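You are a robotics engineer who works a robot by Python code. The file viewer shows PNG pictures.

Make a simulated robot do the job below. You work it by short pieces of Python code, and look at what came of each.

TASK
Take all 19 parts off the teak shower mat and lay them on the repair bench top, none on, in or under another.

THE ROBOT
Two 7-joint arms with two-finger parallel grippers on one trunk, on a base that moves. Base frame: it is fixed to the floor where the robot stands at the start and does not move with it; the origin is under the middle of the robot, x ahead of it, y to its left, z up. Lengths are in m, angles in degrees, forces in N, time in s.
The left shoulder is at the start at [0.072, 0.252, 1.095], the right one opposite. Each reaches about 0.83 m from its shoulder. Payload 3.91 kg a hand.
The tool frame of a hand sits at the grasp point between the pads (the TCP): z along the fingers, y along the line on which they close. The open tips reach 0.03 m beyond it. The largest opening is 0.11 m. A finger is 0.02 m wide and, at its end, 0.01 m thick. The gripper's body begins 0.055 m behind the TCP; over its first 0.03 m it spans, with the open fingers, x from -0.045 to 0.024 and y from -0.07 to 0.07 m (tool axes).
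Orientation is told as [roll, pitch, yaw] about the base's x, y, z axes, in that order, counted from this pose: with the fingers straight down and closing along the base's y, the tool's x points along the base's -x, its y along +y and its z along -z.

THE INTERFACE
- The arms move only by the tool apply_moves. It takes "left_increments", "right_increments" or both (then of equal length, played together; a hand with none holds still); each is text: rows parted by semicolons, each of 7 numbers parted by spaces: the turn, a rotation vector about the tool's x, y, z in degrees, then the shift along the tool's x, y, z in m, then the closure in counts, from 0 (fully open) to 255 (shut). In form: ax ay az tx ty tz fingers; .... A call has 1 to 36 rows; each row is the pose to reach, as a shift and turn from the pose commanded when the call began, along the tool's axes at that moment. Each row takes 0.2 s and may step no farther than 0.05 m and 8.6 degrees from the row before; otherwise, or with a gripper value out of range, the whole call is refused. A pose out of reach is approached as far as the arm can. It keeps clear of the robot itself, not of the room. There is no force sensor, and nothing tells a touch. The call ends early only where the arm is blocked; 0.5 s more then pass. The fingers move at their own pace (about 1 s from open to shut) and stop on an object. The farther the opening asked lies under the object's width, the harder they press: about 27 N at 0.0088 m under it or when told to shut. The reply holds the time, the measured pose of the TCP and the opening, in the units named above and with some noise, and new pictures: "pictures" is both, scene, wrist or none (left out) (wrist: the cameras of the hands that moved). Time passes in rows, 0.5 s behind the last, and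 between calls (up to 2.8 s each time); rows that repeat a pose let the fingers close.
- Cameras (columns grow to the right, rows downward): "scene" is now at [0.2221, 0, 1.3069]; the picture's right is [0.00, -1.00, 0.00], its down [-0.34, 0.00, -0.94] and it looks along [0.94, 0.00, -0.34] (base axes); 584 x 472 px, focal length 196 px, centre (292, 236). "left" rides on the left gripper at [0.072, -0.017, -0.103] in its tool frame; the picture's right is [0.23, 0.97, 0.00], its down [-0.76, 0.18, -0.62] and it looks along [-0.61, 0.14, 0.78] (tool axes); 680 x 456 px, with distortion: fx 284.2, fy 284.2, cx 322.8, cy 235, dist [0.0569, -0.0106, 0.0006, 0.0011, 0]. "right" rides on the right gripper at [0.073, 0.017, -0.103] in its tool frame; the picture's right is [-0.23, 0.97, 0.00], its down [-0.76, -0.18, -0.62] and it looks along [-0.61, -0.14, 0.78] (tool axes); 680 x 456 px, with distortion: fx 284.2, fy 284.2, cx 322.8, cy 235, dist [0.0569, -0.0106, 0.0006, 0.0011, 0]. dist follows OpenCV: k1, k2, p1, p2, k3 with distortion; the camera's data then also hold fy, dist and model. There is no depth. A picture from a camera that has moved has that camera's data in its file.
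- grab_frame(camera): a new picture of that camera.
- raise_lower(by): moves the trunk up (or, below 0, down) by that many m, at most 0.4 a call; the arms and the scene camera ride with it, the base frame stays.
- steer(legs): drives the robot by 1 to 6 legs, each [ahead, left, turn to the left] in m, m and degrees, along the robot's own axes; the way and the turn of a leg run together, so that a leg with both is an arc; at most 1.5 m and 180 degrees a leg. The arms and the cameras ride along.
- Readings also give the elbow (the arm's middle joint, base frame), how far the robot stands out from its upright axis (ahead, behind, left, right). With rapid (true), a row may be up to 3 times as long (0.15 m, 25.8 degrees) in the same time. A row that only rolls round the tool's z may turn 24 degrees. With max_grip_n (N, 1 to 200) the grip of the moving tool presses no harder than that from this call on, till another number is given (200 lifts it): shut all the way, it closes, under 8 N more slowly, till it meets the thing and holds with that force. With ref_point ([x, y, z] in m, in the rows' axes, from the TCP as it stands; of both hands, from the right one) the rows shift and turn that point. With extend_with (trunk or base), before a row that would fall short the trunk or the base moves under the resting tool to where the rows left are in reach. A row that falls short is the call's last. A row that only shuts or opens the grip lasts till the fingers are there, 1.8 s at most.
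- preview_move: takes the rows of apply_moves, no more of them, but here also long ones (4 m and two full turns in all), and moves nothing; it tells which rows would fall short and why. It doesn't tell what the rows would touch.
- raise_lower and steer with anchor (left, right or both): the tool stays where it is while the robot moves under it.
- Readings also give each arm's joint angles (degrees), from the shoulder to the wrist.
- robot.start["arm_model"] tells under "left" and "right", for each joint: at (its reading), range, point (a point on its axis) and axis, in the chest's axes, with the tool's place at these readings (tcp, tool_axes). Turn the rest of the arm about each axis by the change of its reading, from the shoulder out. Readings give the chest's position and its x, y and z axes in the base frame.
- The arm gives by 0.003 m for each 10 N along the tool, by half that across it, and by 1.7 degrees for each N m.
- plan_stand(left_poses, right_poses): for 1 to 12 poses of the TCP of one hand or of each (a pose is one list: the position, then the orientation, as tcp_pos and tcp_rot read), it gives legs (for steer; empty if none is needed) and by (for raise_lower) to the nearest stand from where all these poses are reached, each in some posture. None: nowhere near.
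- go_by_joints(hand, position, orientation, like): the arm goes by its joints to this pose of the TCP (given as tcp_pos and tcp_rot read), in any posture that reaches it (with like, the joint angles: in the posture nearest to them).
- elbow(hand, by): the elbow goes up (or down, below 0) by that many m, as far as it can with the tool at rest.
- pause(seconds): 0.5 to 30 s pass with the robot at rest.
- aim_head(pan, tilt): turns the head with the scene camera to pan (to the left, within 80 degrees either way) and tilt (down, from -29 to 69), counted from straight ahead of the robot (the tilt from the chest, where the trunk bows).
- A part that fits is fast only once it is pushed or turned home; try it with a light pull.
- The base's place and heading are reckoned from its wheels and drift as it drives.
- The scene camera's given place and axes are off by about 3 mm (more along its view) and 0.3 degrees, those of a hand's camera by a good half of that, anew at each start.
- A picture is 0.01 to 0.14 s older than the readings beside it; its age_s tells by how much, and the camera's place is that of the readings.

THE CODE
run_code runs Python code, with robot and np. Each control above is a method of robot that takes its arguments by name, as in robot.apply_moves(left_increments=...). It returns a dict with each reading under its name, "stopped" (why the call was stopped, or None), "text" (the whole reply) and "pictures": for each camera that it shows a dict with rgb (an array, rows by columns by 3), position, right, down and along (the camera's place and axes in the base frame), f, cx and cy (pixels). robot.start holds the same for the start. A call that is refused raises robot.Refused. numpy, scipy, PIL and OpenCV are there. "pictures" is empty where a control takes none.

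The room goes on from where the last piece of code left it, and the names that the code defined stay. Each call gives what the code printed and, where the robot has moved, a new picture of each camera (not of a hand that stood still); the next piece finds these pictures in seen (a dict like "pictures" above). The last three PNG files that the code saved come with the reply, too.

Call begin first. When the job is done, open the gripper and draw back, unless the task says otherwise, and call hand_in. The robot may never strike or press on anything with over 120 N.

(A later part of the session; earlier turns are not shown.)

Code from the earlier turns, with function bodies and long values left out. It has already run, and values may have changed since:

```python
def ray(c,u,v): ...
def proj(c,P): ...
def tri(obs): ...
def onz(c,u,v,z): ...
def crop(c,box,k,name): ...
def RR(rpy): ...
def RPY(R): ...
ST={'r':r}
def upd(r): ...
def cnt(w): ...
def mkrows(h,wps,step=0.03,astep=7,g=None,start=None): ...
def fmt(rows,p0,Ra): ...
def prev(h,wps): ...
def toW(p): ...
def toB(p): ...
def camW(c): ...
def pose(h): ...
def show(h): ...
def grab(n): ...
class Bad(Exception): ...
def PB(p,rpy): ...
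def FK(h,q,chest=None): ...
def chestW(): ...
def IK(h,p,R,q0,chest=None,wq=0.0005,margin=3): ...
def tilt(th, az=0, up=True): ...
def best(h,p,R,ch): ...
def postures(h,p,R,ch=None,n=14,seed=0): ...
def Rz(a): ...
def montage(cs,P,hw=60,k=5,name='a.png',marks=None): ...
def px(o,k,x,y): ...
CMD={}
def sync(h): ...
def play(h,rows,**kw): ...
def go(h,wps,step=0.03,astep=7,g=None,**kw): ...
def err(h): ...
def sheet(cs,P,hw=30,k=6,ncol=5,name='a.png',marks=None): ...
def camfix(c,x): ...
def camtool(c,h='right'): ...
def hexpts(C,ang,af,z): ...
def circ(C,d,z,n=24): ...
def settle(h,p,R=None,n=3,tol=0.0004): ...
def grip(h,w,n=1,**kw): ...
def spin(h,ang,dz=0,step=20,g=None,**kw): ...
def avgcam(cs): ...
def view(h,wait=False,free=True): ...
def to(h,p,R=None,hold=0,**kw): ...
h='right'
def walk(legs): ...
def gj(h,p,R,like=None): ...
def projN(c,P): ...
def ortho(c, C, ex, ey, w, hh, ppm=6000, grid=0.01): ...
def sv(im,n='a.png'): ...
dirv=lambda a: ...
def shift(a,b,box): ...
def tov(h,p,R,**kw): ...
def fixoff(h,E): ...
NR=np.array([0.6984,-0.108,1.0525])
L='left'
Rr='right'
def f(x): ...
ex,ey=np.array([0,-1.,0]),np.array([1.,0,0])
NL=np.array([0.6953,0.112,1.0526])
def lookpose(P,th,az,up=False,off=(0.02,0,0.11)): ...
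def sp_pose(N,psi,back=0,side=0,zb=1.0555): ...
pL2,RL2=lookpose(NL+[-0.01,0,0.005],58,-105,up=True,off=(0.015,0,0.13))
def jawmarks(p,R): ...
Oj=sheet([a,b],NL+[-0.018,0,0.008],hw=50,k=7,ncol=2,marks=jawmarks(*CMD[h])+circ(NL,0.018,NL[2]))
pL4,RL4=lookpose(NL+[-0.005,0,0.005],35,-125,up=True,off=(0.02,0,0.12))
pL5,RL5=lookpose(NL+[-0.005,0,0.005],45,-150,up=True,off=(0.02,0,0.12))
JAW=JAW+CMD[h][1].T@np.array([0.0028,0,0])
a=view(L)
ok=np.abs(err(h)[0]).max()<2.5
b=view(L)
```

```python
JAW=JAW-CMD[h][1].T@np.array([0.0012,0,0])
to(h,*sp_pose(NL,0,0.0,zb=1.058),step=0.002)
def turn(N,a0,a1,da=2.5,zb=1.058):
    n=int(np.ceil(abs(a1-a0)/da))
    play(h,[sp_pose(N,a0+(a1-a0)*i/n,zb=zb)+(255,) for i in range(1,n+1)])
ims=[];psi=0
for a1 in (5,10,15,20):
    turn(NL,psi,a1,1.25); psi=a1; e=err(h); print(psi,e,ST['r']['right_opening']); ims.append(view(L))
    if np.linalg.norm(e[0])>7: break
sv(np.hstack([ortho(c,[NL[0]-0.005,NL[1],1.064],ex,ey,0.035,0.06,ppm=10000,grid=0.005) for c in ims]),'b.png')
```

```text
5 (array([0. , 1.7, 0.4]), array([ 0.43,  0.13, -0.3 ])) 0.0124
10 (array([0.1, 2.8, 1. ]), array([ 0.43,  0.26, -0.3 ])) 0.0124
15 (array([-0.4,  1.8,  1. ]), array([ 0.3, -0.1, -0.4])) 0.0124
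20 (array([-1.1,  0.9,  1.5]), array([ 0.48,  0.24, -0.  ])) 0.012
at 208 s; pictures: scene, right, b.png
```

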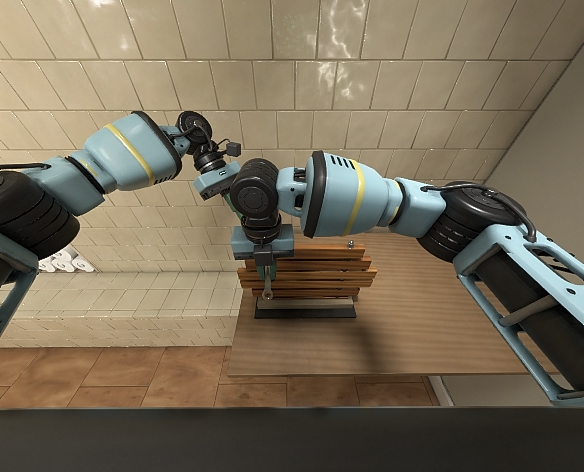

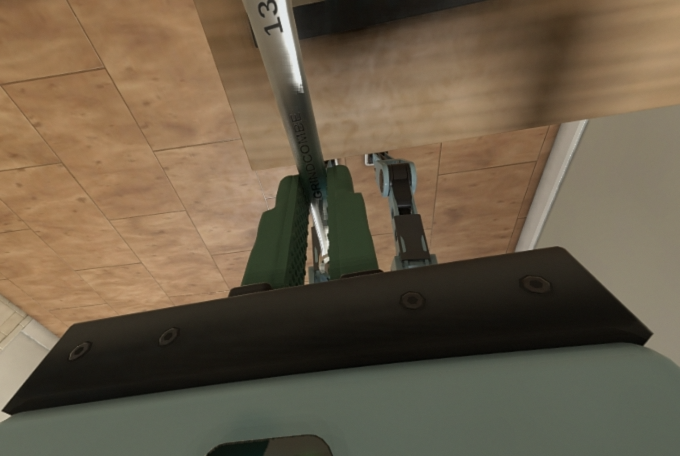

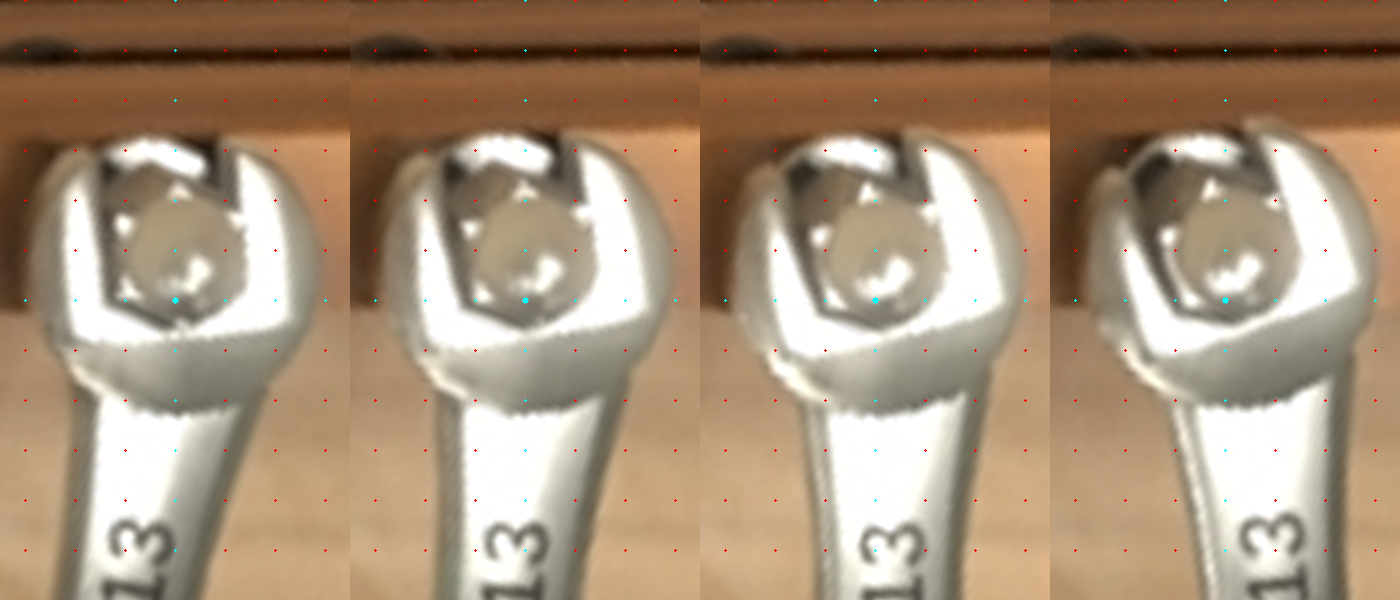

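```python
ims=[]
for a1 in (35,50,63,75):
    turn(NL,psi,a1,2.5); psi=a1; e=err(h); print(psi,e,ST['r']['right_opening']); ims.append(view(L))
    if np.linalg.norm(e[0])>7: break
show(h)
sv(np.hstack([ortho(c,[NL[0]-0.005,NL[1],1.064],ex,ey,0.035,0.06,ppm=10000,grid=0.005) for c in ims]),'b.png')
```

```text
35 (array([-1.3, -0.5,  0.9]), array([0.38, 0.14, 0.1 ])) 0.012
50 (array([-0.4, -1. ,  0.5]), array([0.22, 0.03, 0.  ])) 0.012
63 (array([-0.5, -0.3,  0.1]), array([ 0.2 ,  0.22, -0.2 ])) 0.012
75 (array([-0.8, -0.9,  0.9]), array([ 0.29,  0.3 , -0.1 ])) 0.012
right [0.6465 0.0223 1.0895] [  -0.4    0.1 -120.1] open 0.012 J [104.4, 16.1, -82.5, 92.7, 91.1, -97.4, -162.7] el [ 0.55 -0.27  1.24] t 214.1
at 214 s; pictures: scene, right, b.png
```

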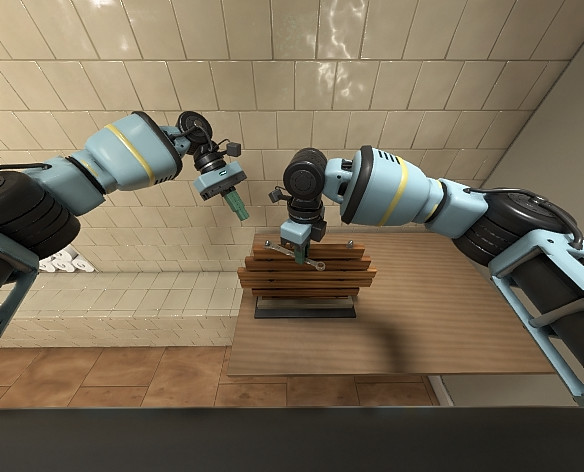

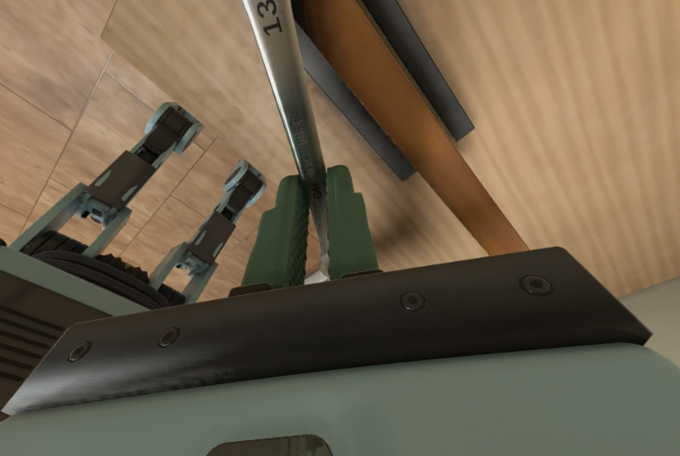

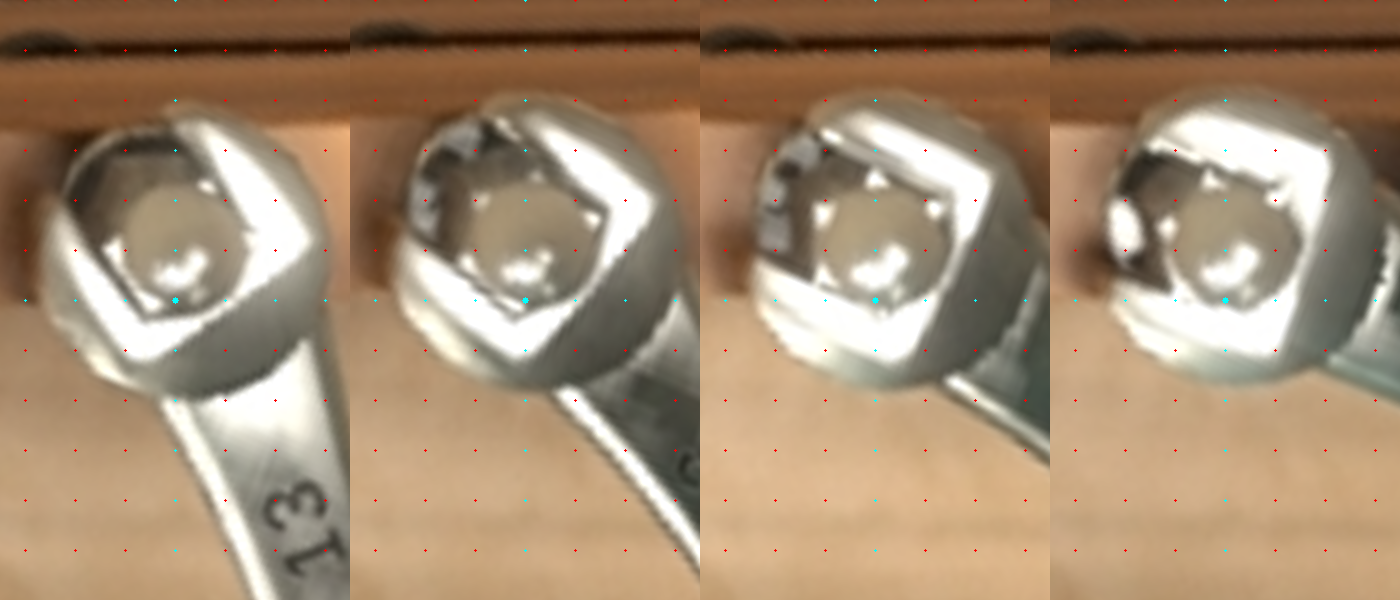

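```python
turn(NL,75,72,1.5)
to(h,*sp_pose(NL,72,0.025,zb=1.058),step=0.003); print(err(h)); NLv=view(L)
to(h,*sp_pose(NL,72,0.025,zb=1.10),step=0.015)
go(h,[sp_pose(NR,0,0.03,zb=1.10)]); show(h)
to(h,*sp_pose(NR,0,0.021,zb=1.058),step=0.012); print(err(h))
for th,az in ((35,-110),(40,-100),(40,-90)):
    pL6,RL6=lookpose(NR+[-0.005,0,0.005],th,az,up=True,off=(0.02,0,0.12)); t=prev(L,[(pL6,RL6)]); print(pL6,t)
    if t.startswith('every'): break
```

```text
(array([-1.6,  0.5,  0.3]), array([0.19, 0.11, 0.  ]))
right [ 0.5729 -0.0854  1.1312] [ -0.2  -0.1 165.3] open 0.012 J [110.1, 37.1, -80.5, 118.6, 100.7, -99.0, -82.0] el [ 0.5  -0.38  1.27] t 221.0 
(array([-0.2,  0.2,  0.9]), array([0.22, 0.05, 0.4 ]))
[ 0.7225 -0.0279  1.1443] every row is in reach
at 222 s; pictures: scene, right
```

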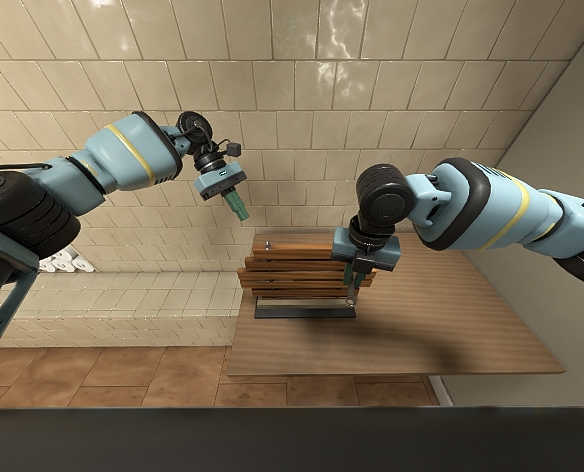

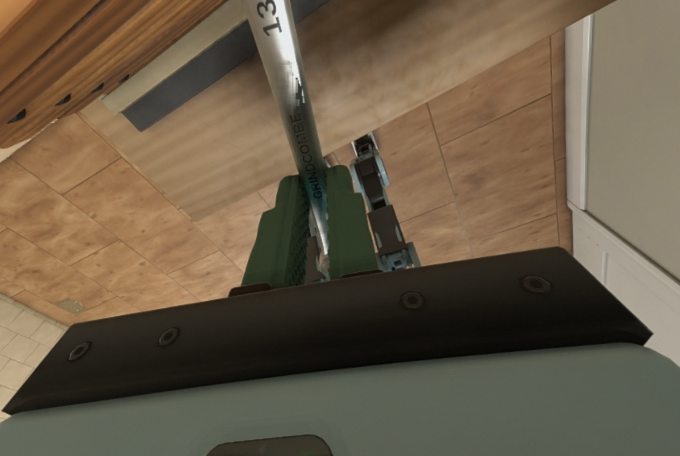

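```python
to(L,pL6,RL6); show(L); a=view(L,wait=True)
sv(np.hstack([ortho(a,[NR[0]-0.01,NR[1],z],ex,ey,0.04,0.06,ppm=14000,grid=0.005) for z in (1.064,1.0655)]),'b.png')
```

```text
left [ 0.7221 -0.0275  1.1443] [ 0.2 34.7 70. ] open 0.0001 J [112.1, 5.0, -91.5, 57.9, -52.9, 75.3, -60.5] el [0.55 0.3  1.28] t 224.4
at 225 s; pictures: scene, left, b.png
```

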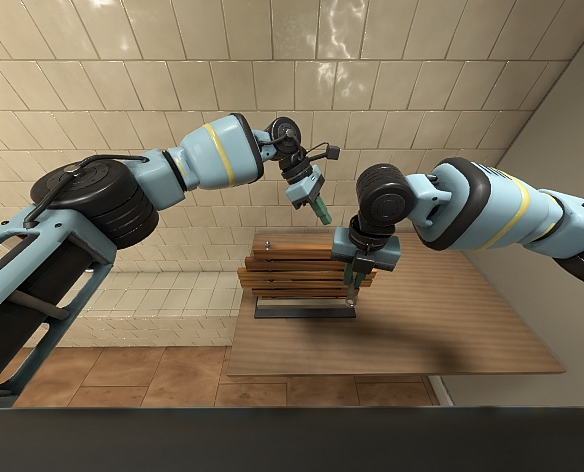

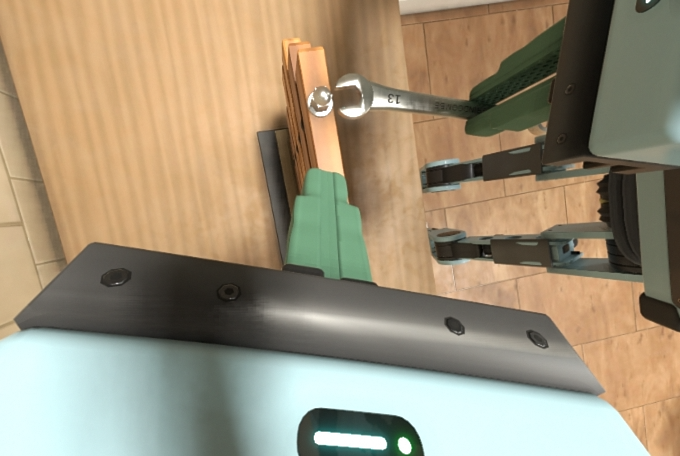

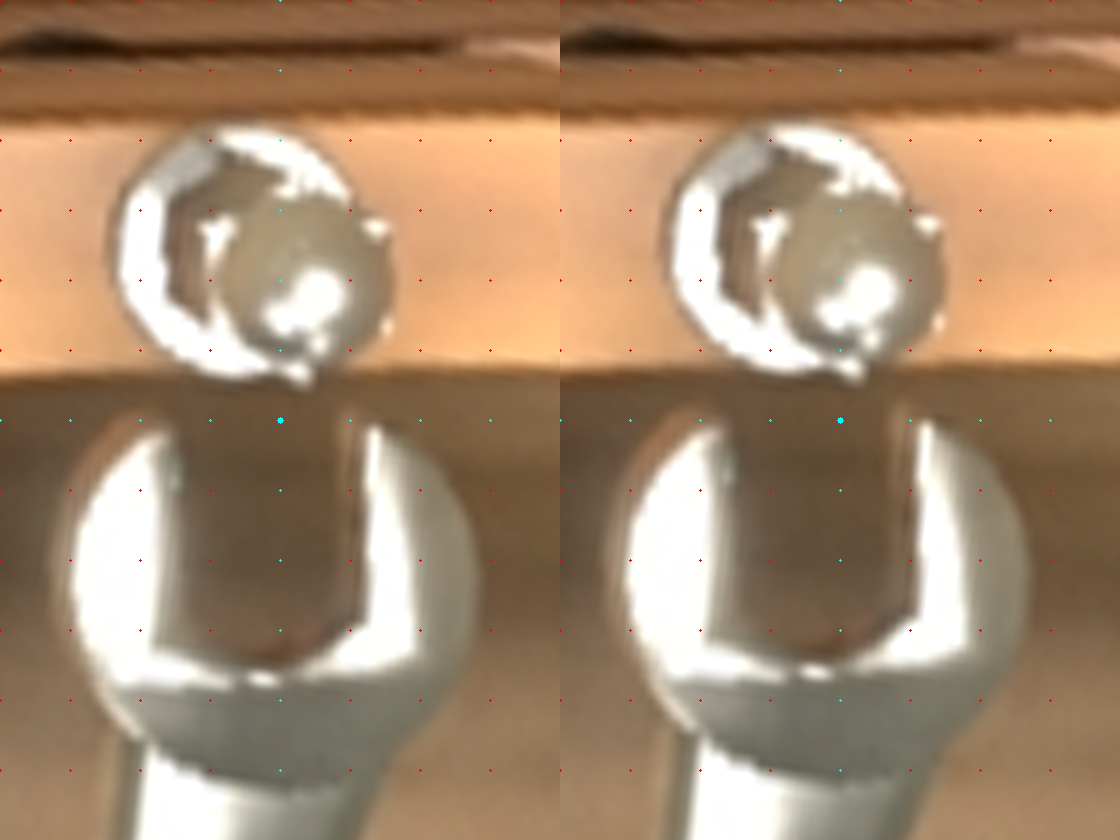

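```python
N2=NR+[0,-0.001,0]
to(h,*sp_pose(N2,1.5,0.017,zb=1.058),step=0.002)
to(h,*sp_pose(N2,1.5,0.007,zb=1.058),step=0.002); print(err(h)); a=view(L)
ok=np.abs(err(h)[0]).max()<2.5
if ok: to(h,*sp_pose(N2,1.5,0.0,zb=1.058),step=0.002); print(err(h))
b=view(L)
sv(np.hstack([ortho(c,[NR[0]-0.01,NR[1],1.064],ex,ey,0.04,0.06,ppm=14000,grid=0.005) for c in (a,b)]),'b.png')
print(prev(h,[sp_pose(N2,a_,zb=1.058) for a_ in (20,40,50,60,65,70)]))
```

```text
(array([ 0.6, -0.3,  0.7]), array([0.26, 0.25, 0.3 ]))
(array([ 0.8, -0.4,  1. ]), array([0.22, 0.05, 0.6 ]))
every row is in reach
at 229 s; pictures: scene, right, b.png
```

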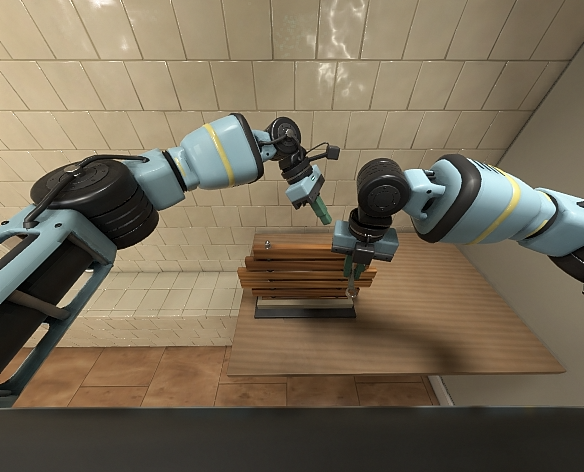

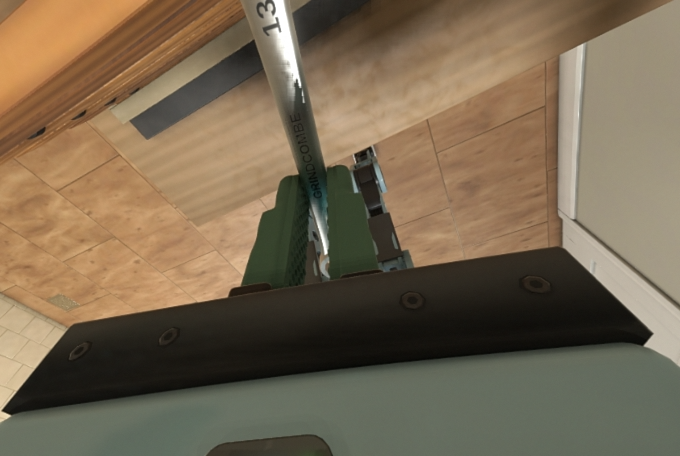

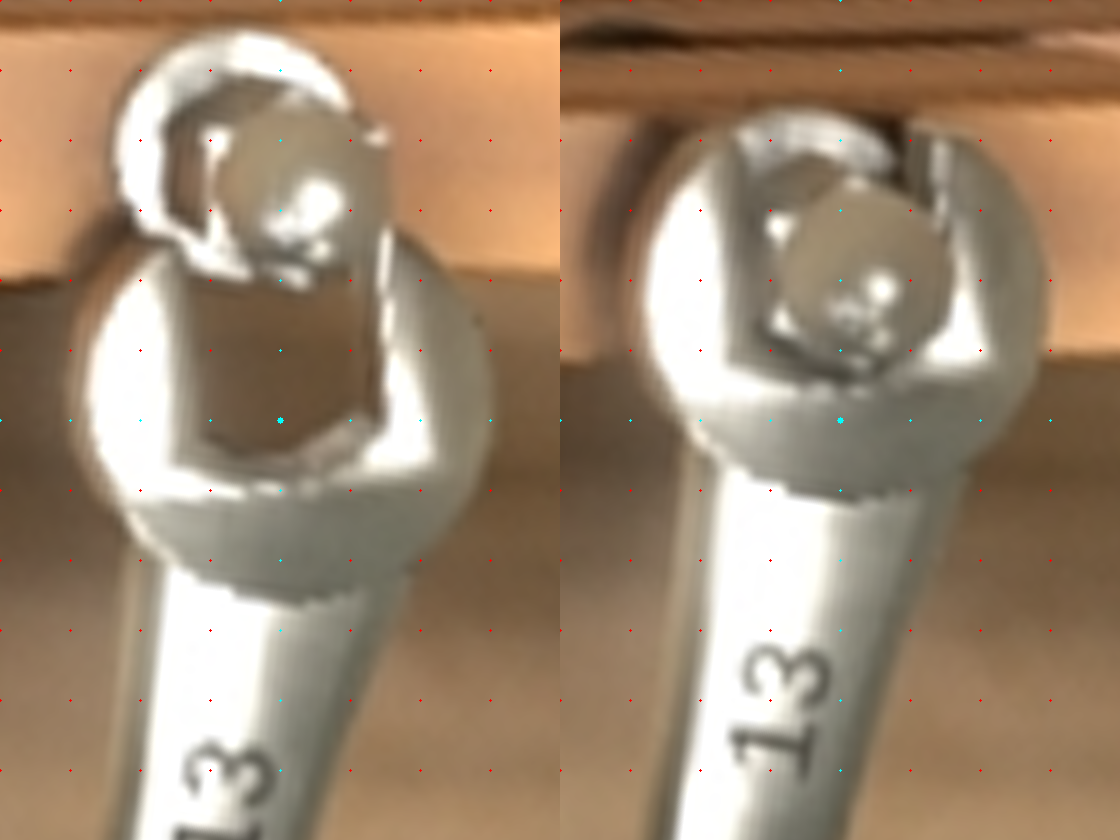

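```python
ims=[];psi=1.5
N2=NR+[-0.0003,-0.001,0]
for a1 in (7,13,22,35):
    turn(N2,psi,a1,1.25); psi=a1; e=err(h); print(psi,e,ST['r']['right_opening']); ims.append(view(L))
    if np.linalg.norm(e[0])>7: break
sv(np.hstack([ortho(c,[NR[0]-0.005,NR[1],1.064],ex,ey,0.035,0.06,ppm=10000,grid=0.005) for c in ims]),'b.png')
```

```text
7 (array([0.2, 1.4, 0.2]), array([ 0.34,  0.25, -0.3 ])) 0.012
13 (array([0.2, 2.8, 1.2]), array([ 0.3 ,  0.09, -0.4 ])) 0.012
22 (array([-1.1,  1.3,  0.2]), array([ 0.27,  0.23, -0.1 ])) 0.0121
35 (array([-0.1, -0.9,  0.6]), array([ 0.06,  0.13, -0.  ])) 0.0121
at 236 s; pictures: scene, right, b.png
```

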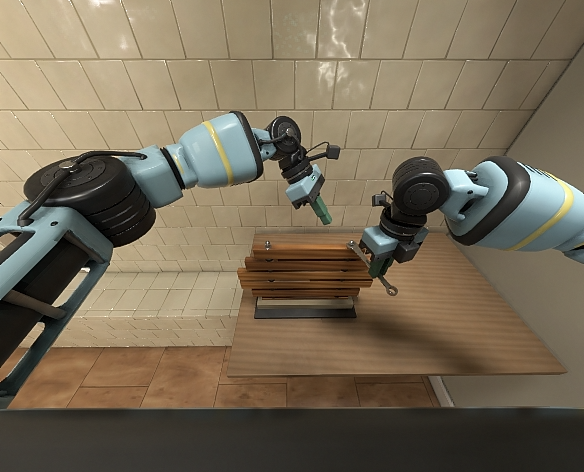

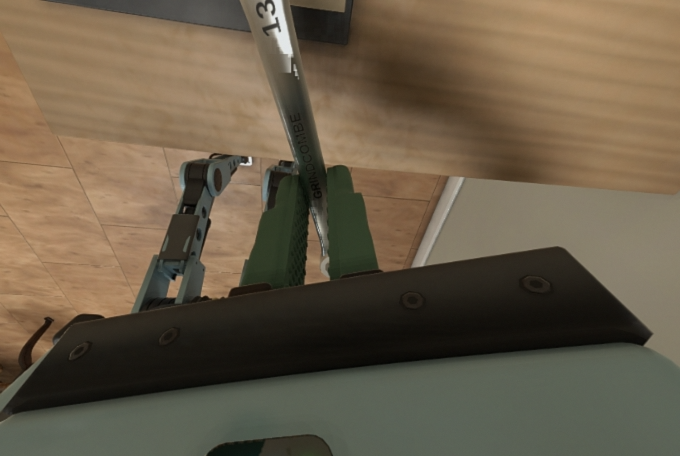

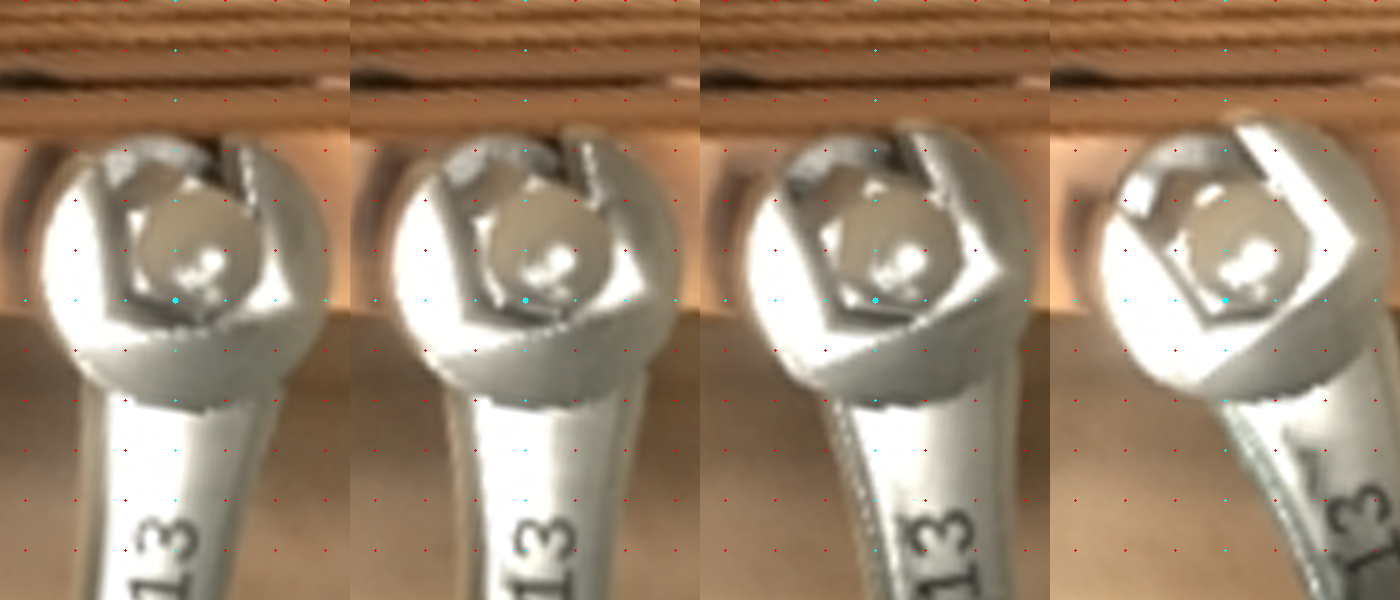

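```python
ims=[]
for a1 in (52,70):
    turn(N2,psi,a1,2.5); psi=a1; e=err(h); print(psi,e,ST['r']['right_opening']); ims.append(view(L))
show(h)
turn(N2,70,67,1.5)
to(h,*sp_pose(N2,67,0.025,zb=1.058),step=0.003); print(err(h)); NRv=view(L)
to(h,*sp_pose(N2,67,0.025,zb=1.11),step=0.015)
to(h,[0.6,-0.3,1.16],Rz(120))
sv(np.hstack([ortho(c,[N[0],N[1],1.0655],ex,ey,0.03,0.03,ppm=15000,grid=0.005) for c,N in ((ims[1],NR),(NRv,NR),(NLv,NL))]),'b.png')
```

```text
52 (array([-0.6, -1.8,  0. ]), array([0.18, 0.26, 0.2 ])) 0.0121
right [ 0.6384 -0.1915  1.0885] [  -0.4   -0.1 -127.5] open 0.0121 J [100.3, 49.4, -76.9, 109.2, 91.3, -100.5, -172.4] el [ 0.46 -0.44  1.22] t 239.8 
Traceback (most recent call last):
  File "code56", line 4, in <module>
    turn(N2,psi,a1,2.5); psi=a1; e=err(h); print(psi,e,ST['r']['right_opening']); ims.append(view(L))
    ~~~~^^^^^^^^^^^^^^^
  File "code50", line 6, in turn
    play(h,[sp_pose(N,a0+(a1-a0)*i/n,zb=zb)+(255,) for i in range(1,n+1)])
    ~~~~^^^^^^^^^^^^^^^^^^^^^^^^^^^^^^^^^^^^^^^^^^^^^^^^^^^^^^^^^^^^^^^^^^
  File "code16", line 10, in play
    if extra or r['stopped']: show(h); sync(h); raise Bad(str(extra)+str(r['stopped']))
                                                ^^^^^^^^^^^^^^^^^^^^^^^^^^^^^^^^^^^^^^^
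Bad: ['right hand out of reach, approached as far as the arm can: row 8 (row 8: joint 7 at its end (1 is at the shoulder); short by 0.004 m and 2.0 degrees)']None
at 240 s; pictures: scene, right
```

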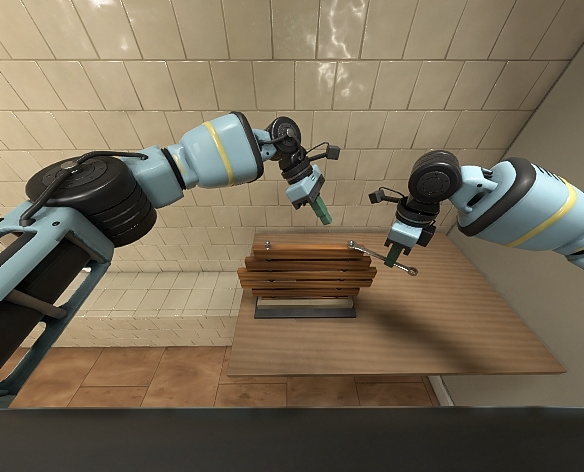

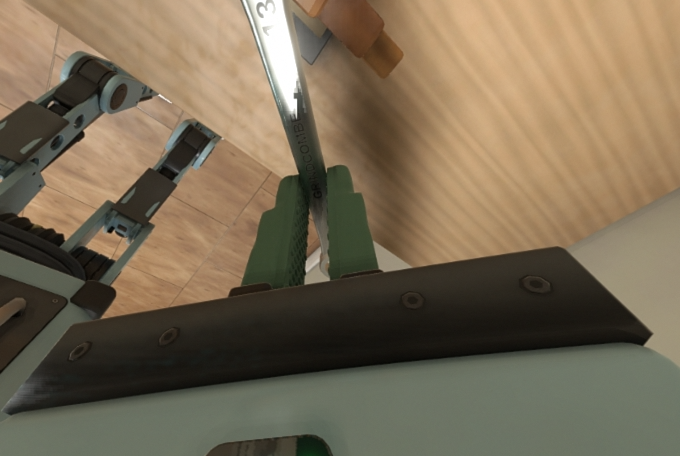

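```python
ims.append(view(L))
to(h,*sp_pose(N2,63.5,0.0,zb=1.058),step=0.002); print(err(h))
to(h,*sp_pose(N2,63.5,0.0,zb=1.08),step=0.003); print(err(h))
to(h,*sp_pose(N2,55,0.0,zb=1.12),step=0.015)
to(h,[0.6,-0.3,1.17],Rz(120)); NRv=view(L)
sv(np.hstack([ortho(c,[N[0],N[1],1.0655],ex,ey,0.03,0.03,ppm=15000,grid=0.005) for c,N in ((ims[1],NR),(NRv,NR),(NLv,NL))]),'b.png')
```

```text
(array([1.4, 0.5, 0.1]), array([-0.05, -0.36,  0.2 ]))
(array([ 0.6,  1.6, -0.2]), array([ 0.03, -0.42,  0.4 ]))
at 247 s; pictures: scene, right, b.png
```

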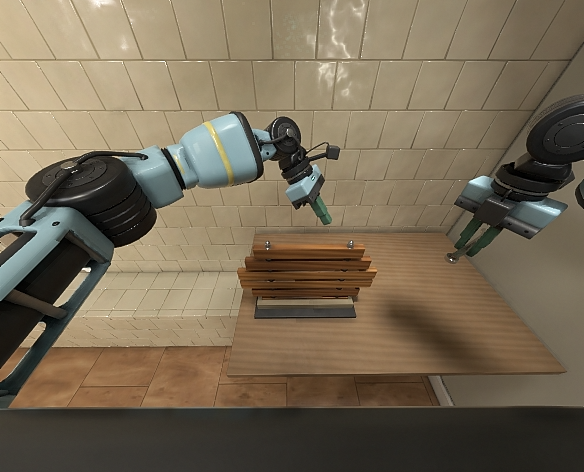

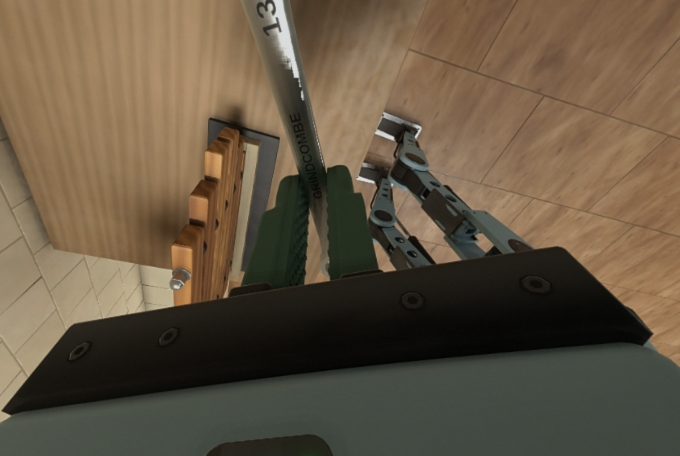

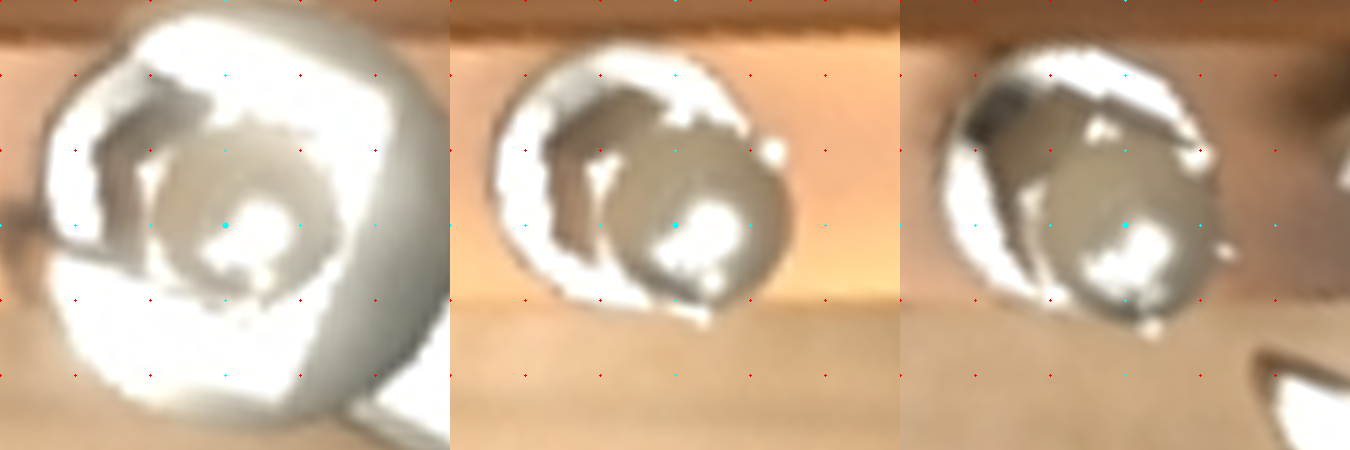

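```python
go(L,[([0.70,0.06,1.16],Rz(40))],g=cnt(0.028)); to(L,[NL[0],NL[1],1.125],Rz(14.5)); print(err(L))
to(L,[NL[0],NL[1],1.0875],step=0.008); print(err(L)); show(L); a=view(L)
print(grip(L,0),err(L)); b=view(L,free=False)
spin(L,30,dz=0.0001,step=6); print(ST['r']['left_opening'],err(L)); c=view(L,free=False)
spin(L,30,dz=0.0001,step=6); print(ST['r']['left_opening'],err(L)); d=view(L,free=False)
sheet([a,b,c,d],NL+[0,0,0.006],hw=35,k=5,ncol=4)
```

```text
(array([ 0.6,  0.1, -1.4]), array([ 0.17,  0.15, -0.3 ]))
(array([ 0.2,  0.1, -1.3]), array([ 0.12,  0.34, -0.2 ]))
left [0.6955 0.1121 1.0862] [ 0.2  0.3 14.3] open 0.0282 J [118.7, 17.6, -103.7, 84.5, -74.9, 82.8, -101.9] el [0.54 0.37 1.31] t 251.6 
0.0125 (array([ 0.3, -0. , -1.2]), array([ 0.02,  0.32, -0.2 ]))
0.0122 (array([ 0.3,  0.1, -1.2]), array([-0.14, -0.14,  0.  ]))
0.0122 (array([ 0.3,  0.1, -1.2]), array([ 0.04, -0.22,  0.1 ]))
at 255 s; pictures: scene, left, a.png
```

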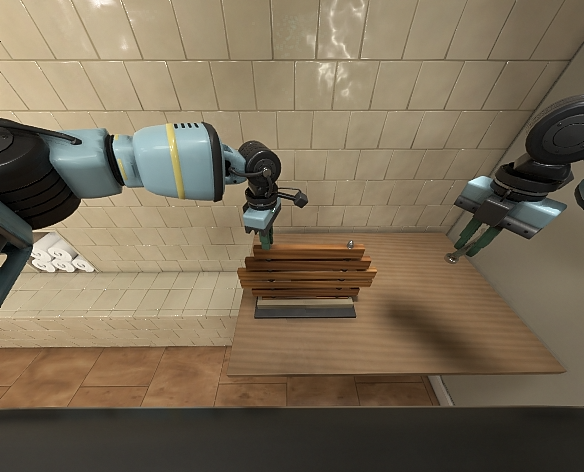

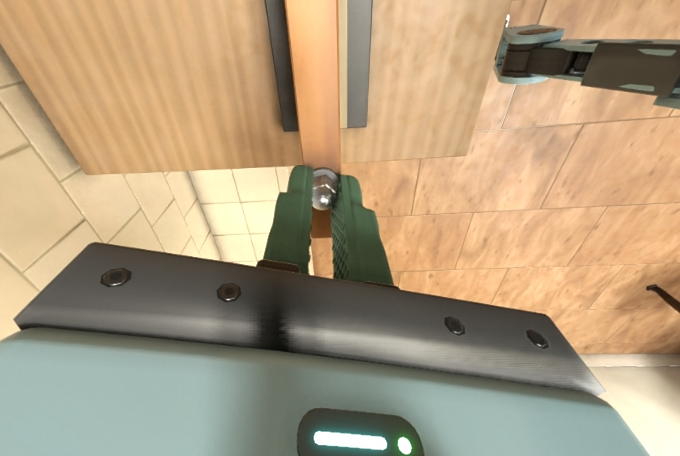

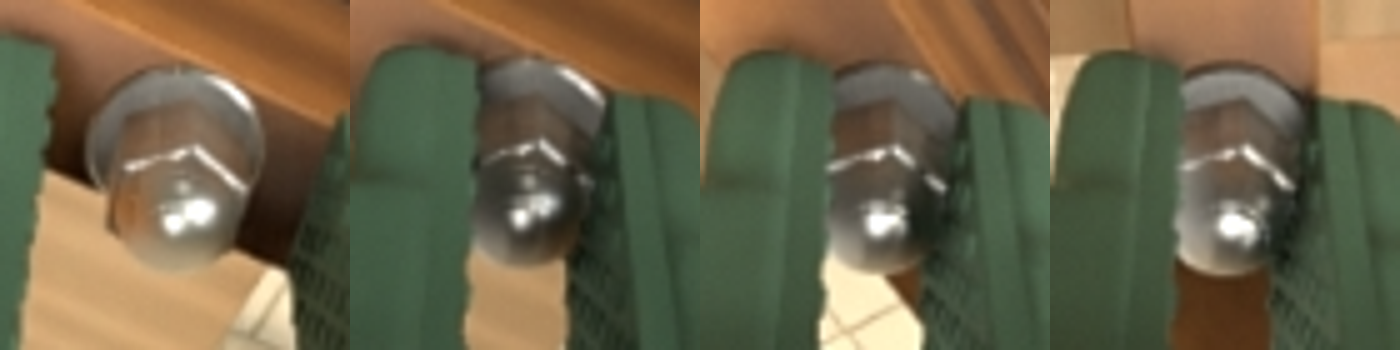

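```python
def pulltest(h,d=0.0022):
    a=view(h,free=False); p,R=CMD[h]; z0=pose(h)[0][2]
    to(h,p+[0,0,d],step=0.002); b=view(h,free=False); dz=pose(h)[0][2]-z0
    sh=[shift(a,b,bx) for bx in ((250,110,400,160),(380,90,520,230),(130,100,260,230))]
    print('pull: dz read %.1f'%(dz*1000),sh)
    return a,b,dz
TURN={L:60,Rr:0}
spin(L,180,dz=0.00063); TURN[L]+=180; show(L); print(err(L))
a,b,dz=pulltest(L)
sheet([a,b],NL+[0,0,0.006],hw=45,k=7,ncol=2)
```

```text
left [0.6952 0.1113 1.0872] [   0.2   -0.1 -105.3] open 0.0122 J [136.4, 9.4, -129.7, 84.8, -51.3, 64.7, 129.0] el [0.51 0.33 1.39] t 257.0 
(array([-0.1, -0.7, -1.1]), array([-0.15, -0.17,  0.2 ]))
pull: dz read 0.0 [array([0.38, 0.02], dtype=float32), array([0.66, 0.  ], dtype=float32), array([0.84, 0.43], dtype=float32)]
at 258 s; pictures: scene, left, a.png
```

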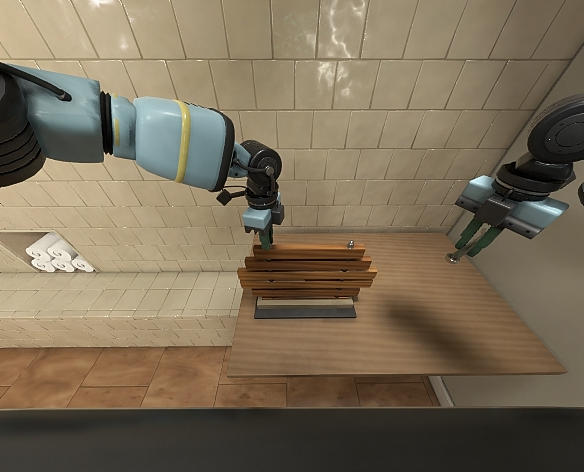

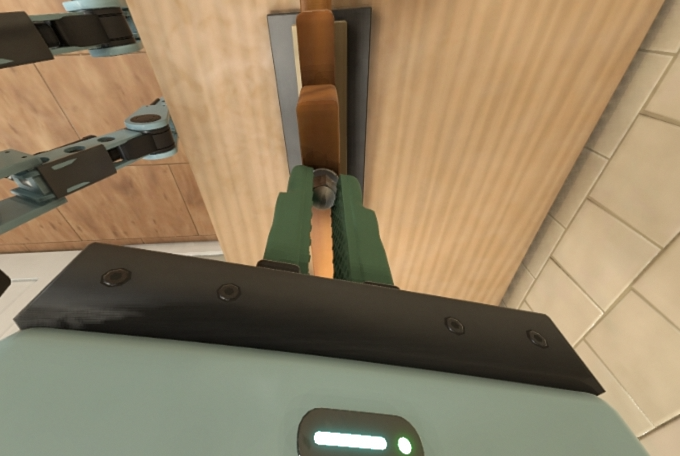

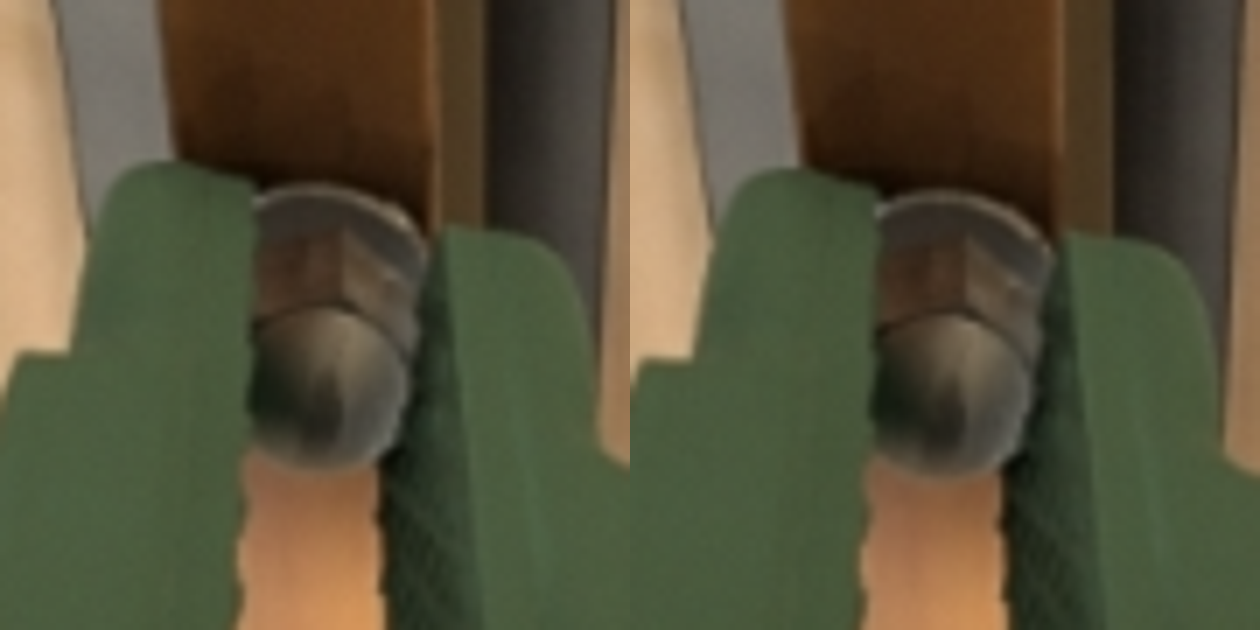

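```python
def stroke(h,ang=300,d=0.0022):
    # starts with the pull of the last test still on
    p,R=CMD[h]; to(h,p-[0,0,d],step=0.003)
    grip(h,0.023); spin(h,-ang,step=22); 
    w0=grip(h,0)
    spin(h,ang/2,dz=0.00125*ang/720,step=17); w1=ST['r'][h+'_opening']
    spin(h,ang/2,dz=0.00125*ang/720,step=17); TURN[h]+=ang
    print(TURN[h],w0,w1,ST['r'][h+'_opening'],'z cmd %.4f'%CMD[h][0][2],err(h)[0],ST['r'][h+'_joint angles'])
    return pulltest(h,d)
log=[]
for i in range(2):
    a,b,dz=stroke(L); log.append(b)
    if dz>0.001: break
sheet(log,NL+[0,0,0.006],hw=45,k=7,ncol=2)
```

```text
540 0.0121 0.0123 0.0123 z cmd 1.0894 [-0.4  0.9 -0.7] [134.9, 10.7, -127.6, 85.0, -53.8, 66.0, 130.2]
pull: dz read 0.0 [array([0.07, 0.02], dtype=float32), array([-0.31,  1.86], dtype=float32), array([0.69, 0.84], dtype=float32)]
840 0.0125 0.0124 0.0124 z cmd 1.0904 [-1.8  0.1  0.1] [134.7, 11.0, -126.7, 85.2, -54.6, 66.7, 130.9]
pull: dz read 0.6 [array([0.38, 0.  ], dtype=float32), array([0.19, 0.52], dtype=float32), array([0.66, 0.37], dtype=float32)]
at 279 s; pictures: scene, a.png
```

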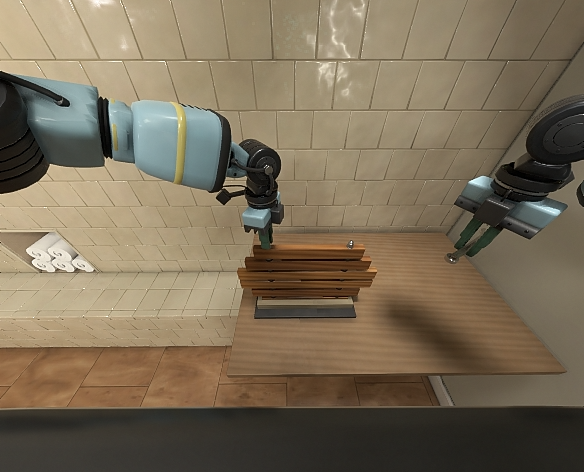

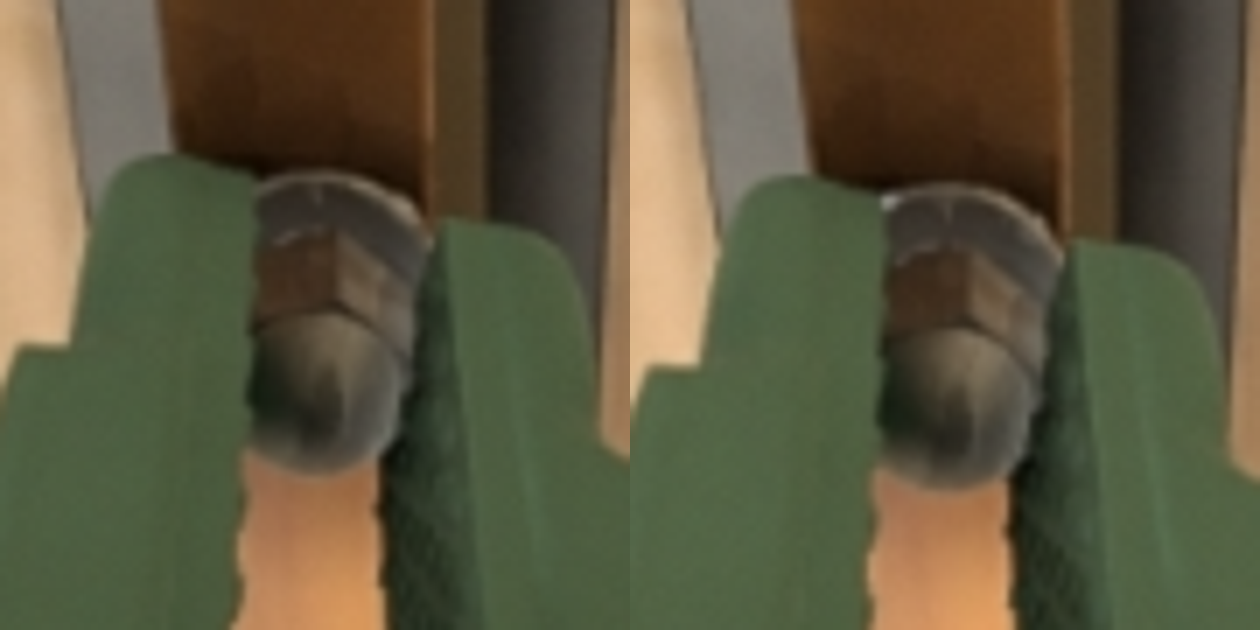

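```python
def pulltest(h,d=0.003):
    a=view(h,free=False); p,R=CMD[h]; z0=pose(h)[0][2]
    to(h,p+[0,0,d],step=0.003); b=view(h,free=False); dz=b['position'][2]-a['position'][2]
    u=323 if h==L else 316
    def edge(c):
        g=c['rgb'].astype('f').mean(2)[152:182,u-3:u+4].mean(1); return g
    ga,gb=edge(a),edge(b); xs=np.arange(len(ga)); ss=np.arange(-4,4,0.05)
    sh=ss[np.argmin([np.sum((np.interp(xs[4:-4]+s_,xs,gb)-ga[4:-4])**2) for s_ in ss])]
    print('pull: dz tool %.1f avg %.1f washer shift px %.2f'%((pose(h)[0][2]-z0)*1000,dz*1000,sh))
    return a,b,max(dz,0.002 if sh<-1 else 0)
to(L,CMD[L][0]+[0,0,0.0008])
log=[]
for i in range(3):
    a,b,dz=stroke(L,d=0.003); log+=[a,b]
    if dz>0.0015: break
sheet(log,NL+[0,0,0.006],hw=35,k=5,ncol=4)
```

```text
1140 0.0124 0.0121 0.0121 z cmd 1.0915 [-0.6  0.5  1.2] [135.0, 10.9, -126.8, 84.9, -54.1, 66.8, 130.6]
pull: dz tool -1.4 avg -0.7 washer shift px -0.00
1440 0.0121 0.0121 0.0121 z cmd 1.0925 [-1.   0.5 -1.1] [135.0, 11.5, -125.6, 85.1, -55.0, 67.9, 131.1]
pull: dz tool 2.4 avg 2.6 washer shift px -2.50
at 300 s; pictures: scene, left, a.png
```

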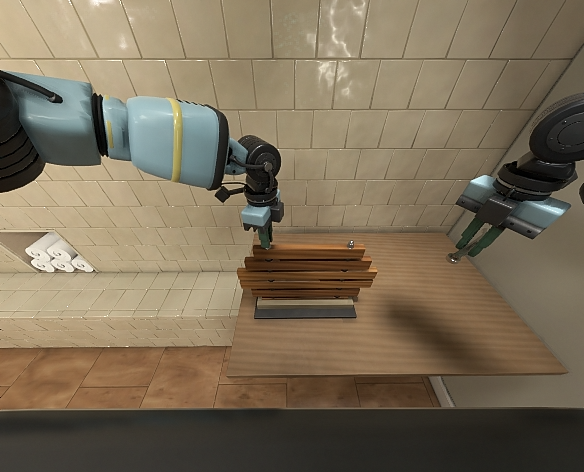

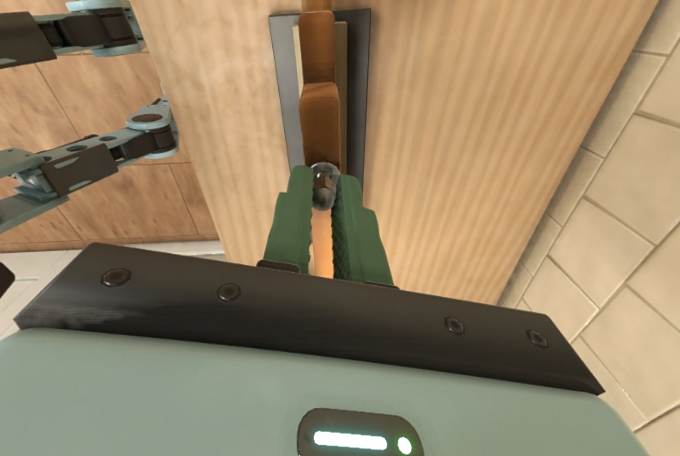

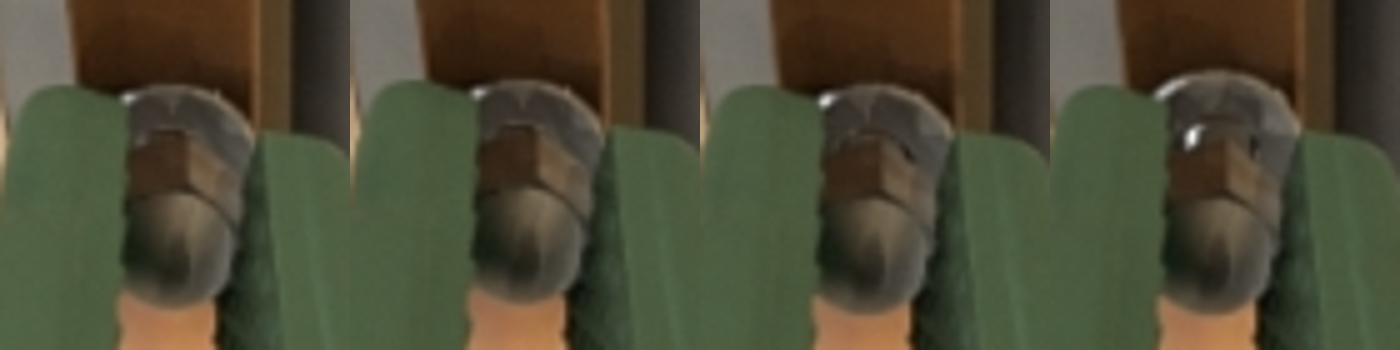

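```python
to(L,CMD[L][0]+[0,0,0.04],step=0.008); a=view(L)
spin(L,-254.5+20,step=20)
print(prev(L,[([0.58,0.17,1.13],Rz(0)),([0.58,0.17,0.79],Rz(0))]))
to(L,[0.58,0.17,1.13],Rz(0)); b=view(L); show(L)
to(L,[0.58,0.17,0.83],Rz(0)); show(L); print(err(L))
sheet([a,b],NL+[0,0,0.006],hw=45,k=7,ncol=2)
```

```text
every row is in reach
left [0.5806 0.1693 1.1296] [-0.   0.3 -0.1] open 0.0121 J [122.1, 35.1, -94.9, 115.5, -74.3, 88.8, -101.1] el [0.49 0.47 1.32] t 305.8 
left [0.5812 0.1692 0.8292] [-0.  -0.1 -0. ] open 0.0121 J [93.1, 28.7, -114.7, 104.8, -108.9, 64.3, -97.9] el [0.51 0.43 1.16] t 308.3 
(array([ 1.2, -0.8, -0.8]), array([-0. , -0.1, -0. ]))
at 308 s; pictures: scene, left, a.png
```

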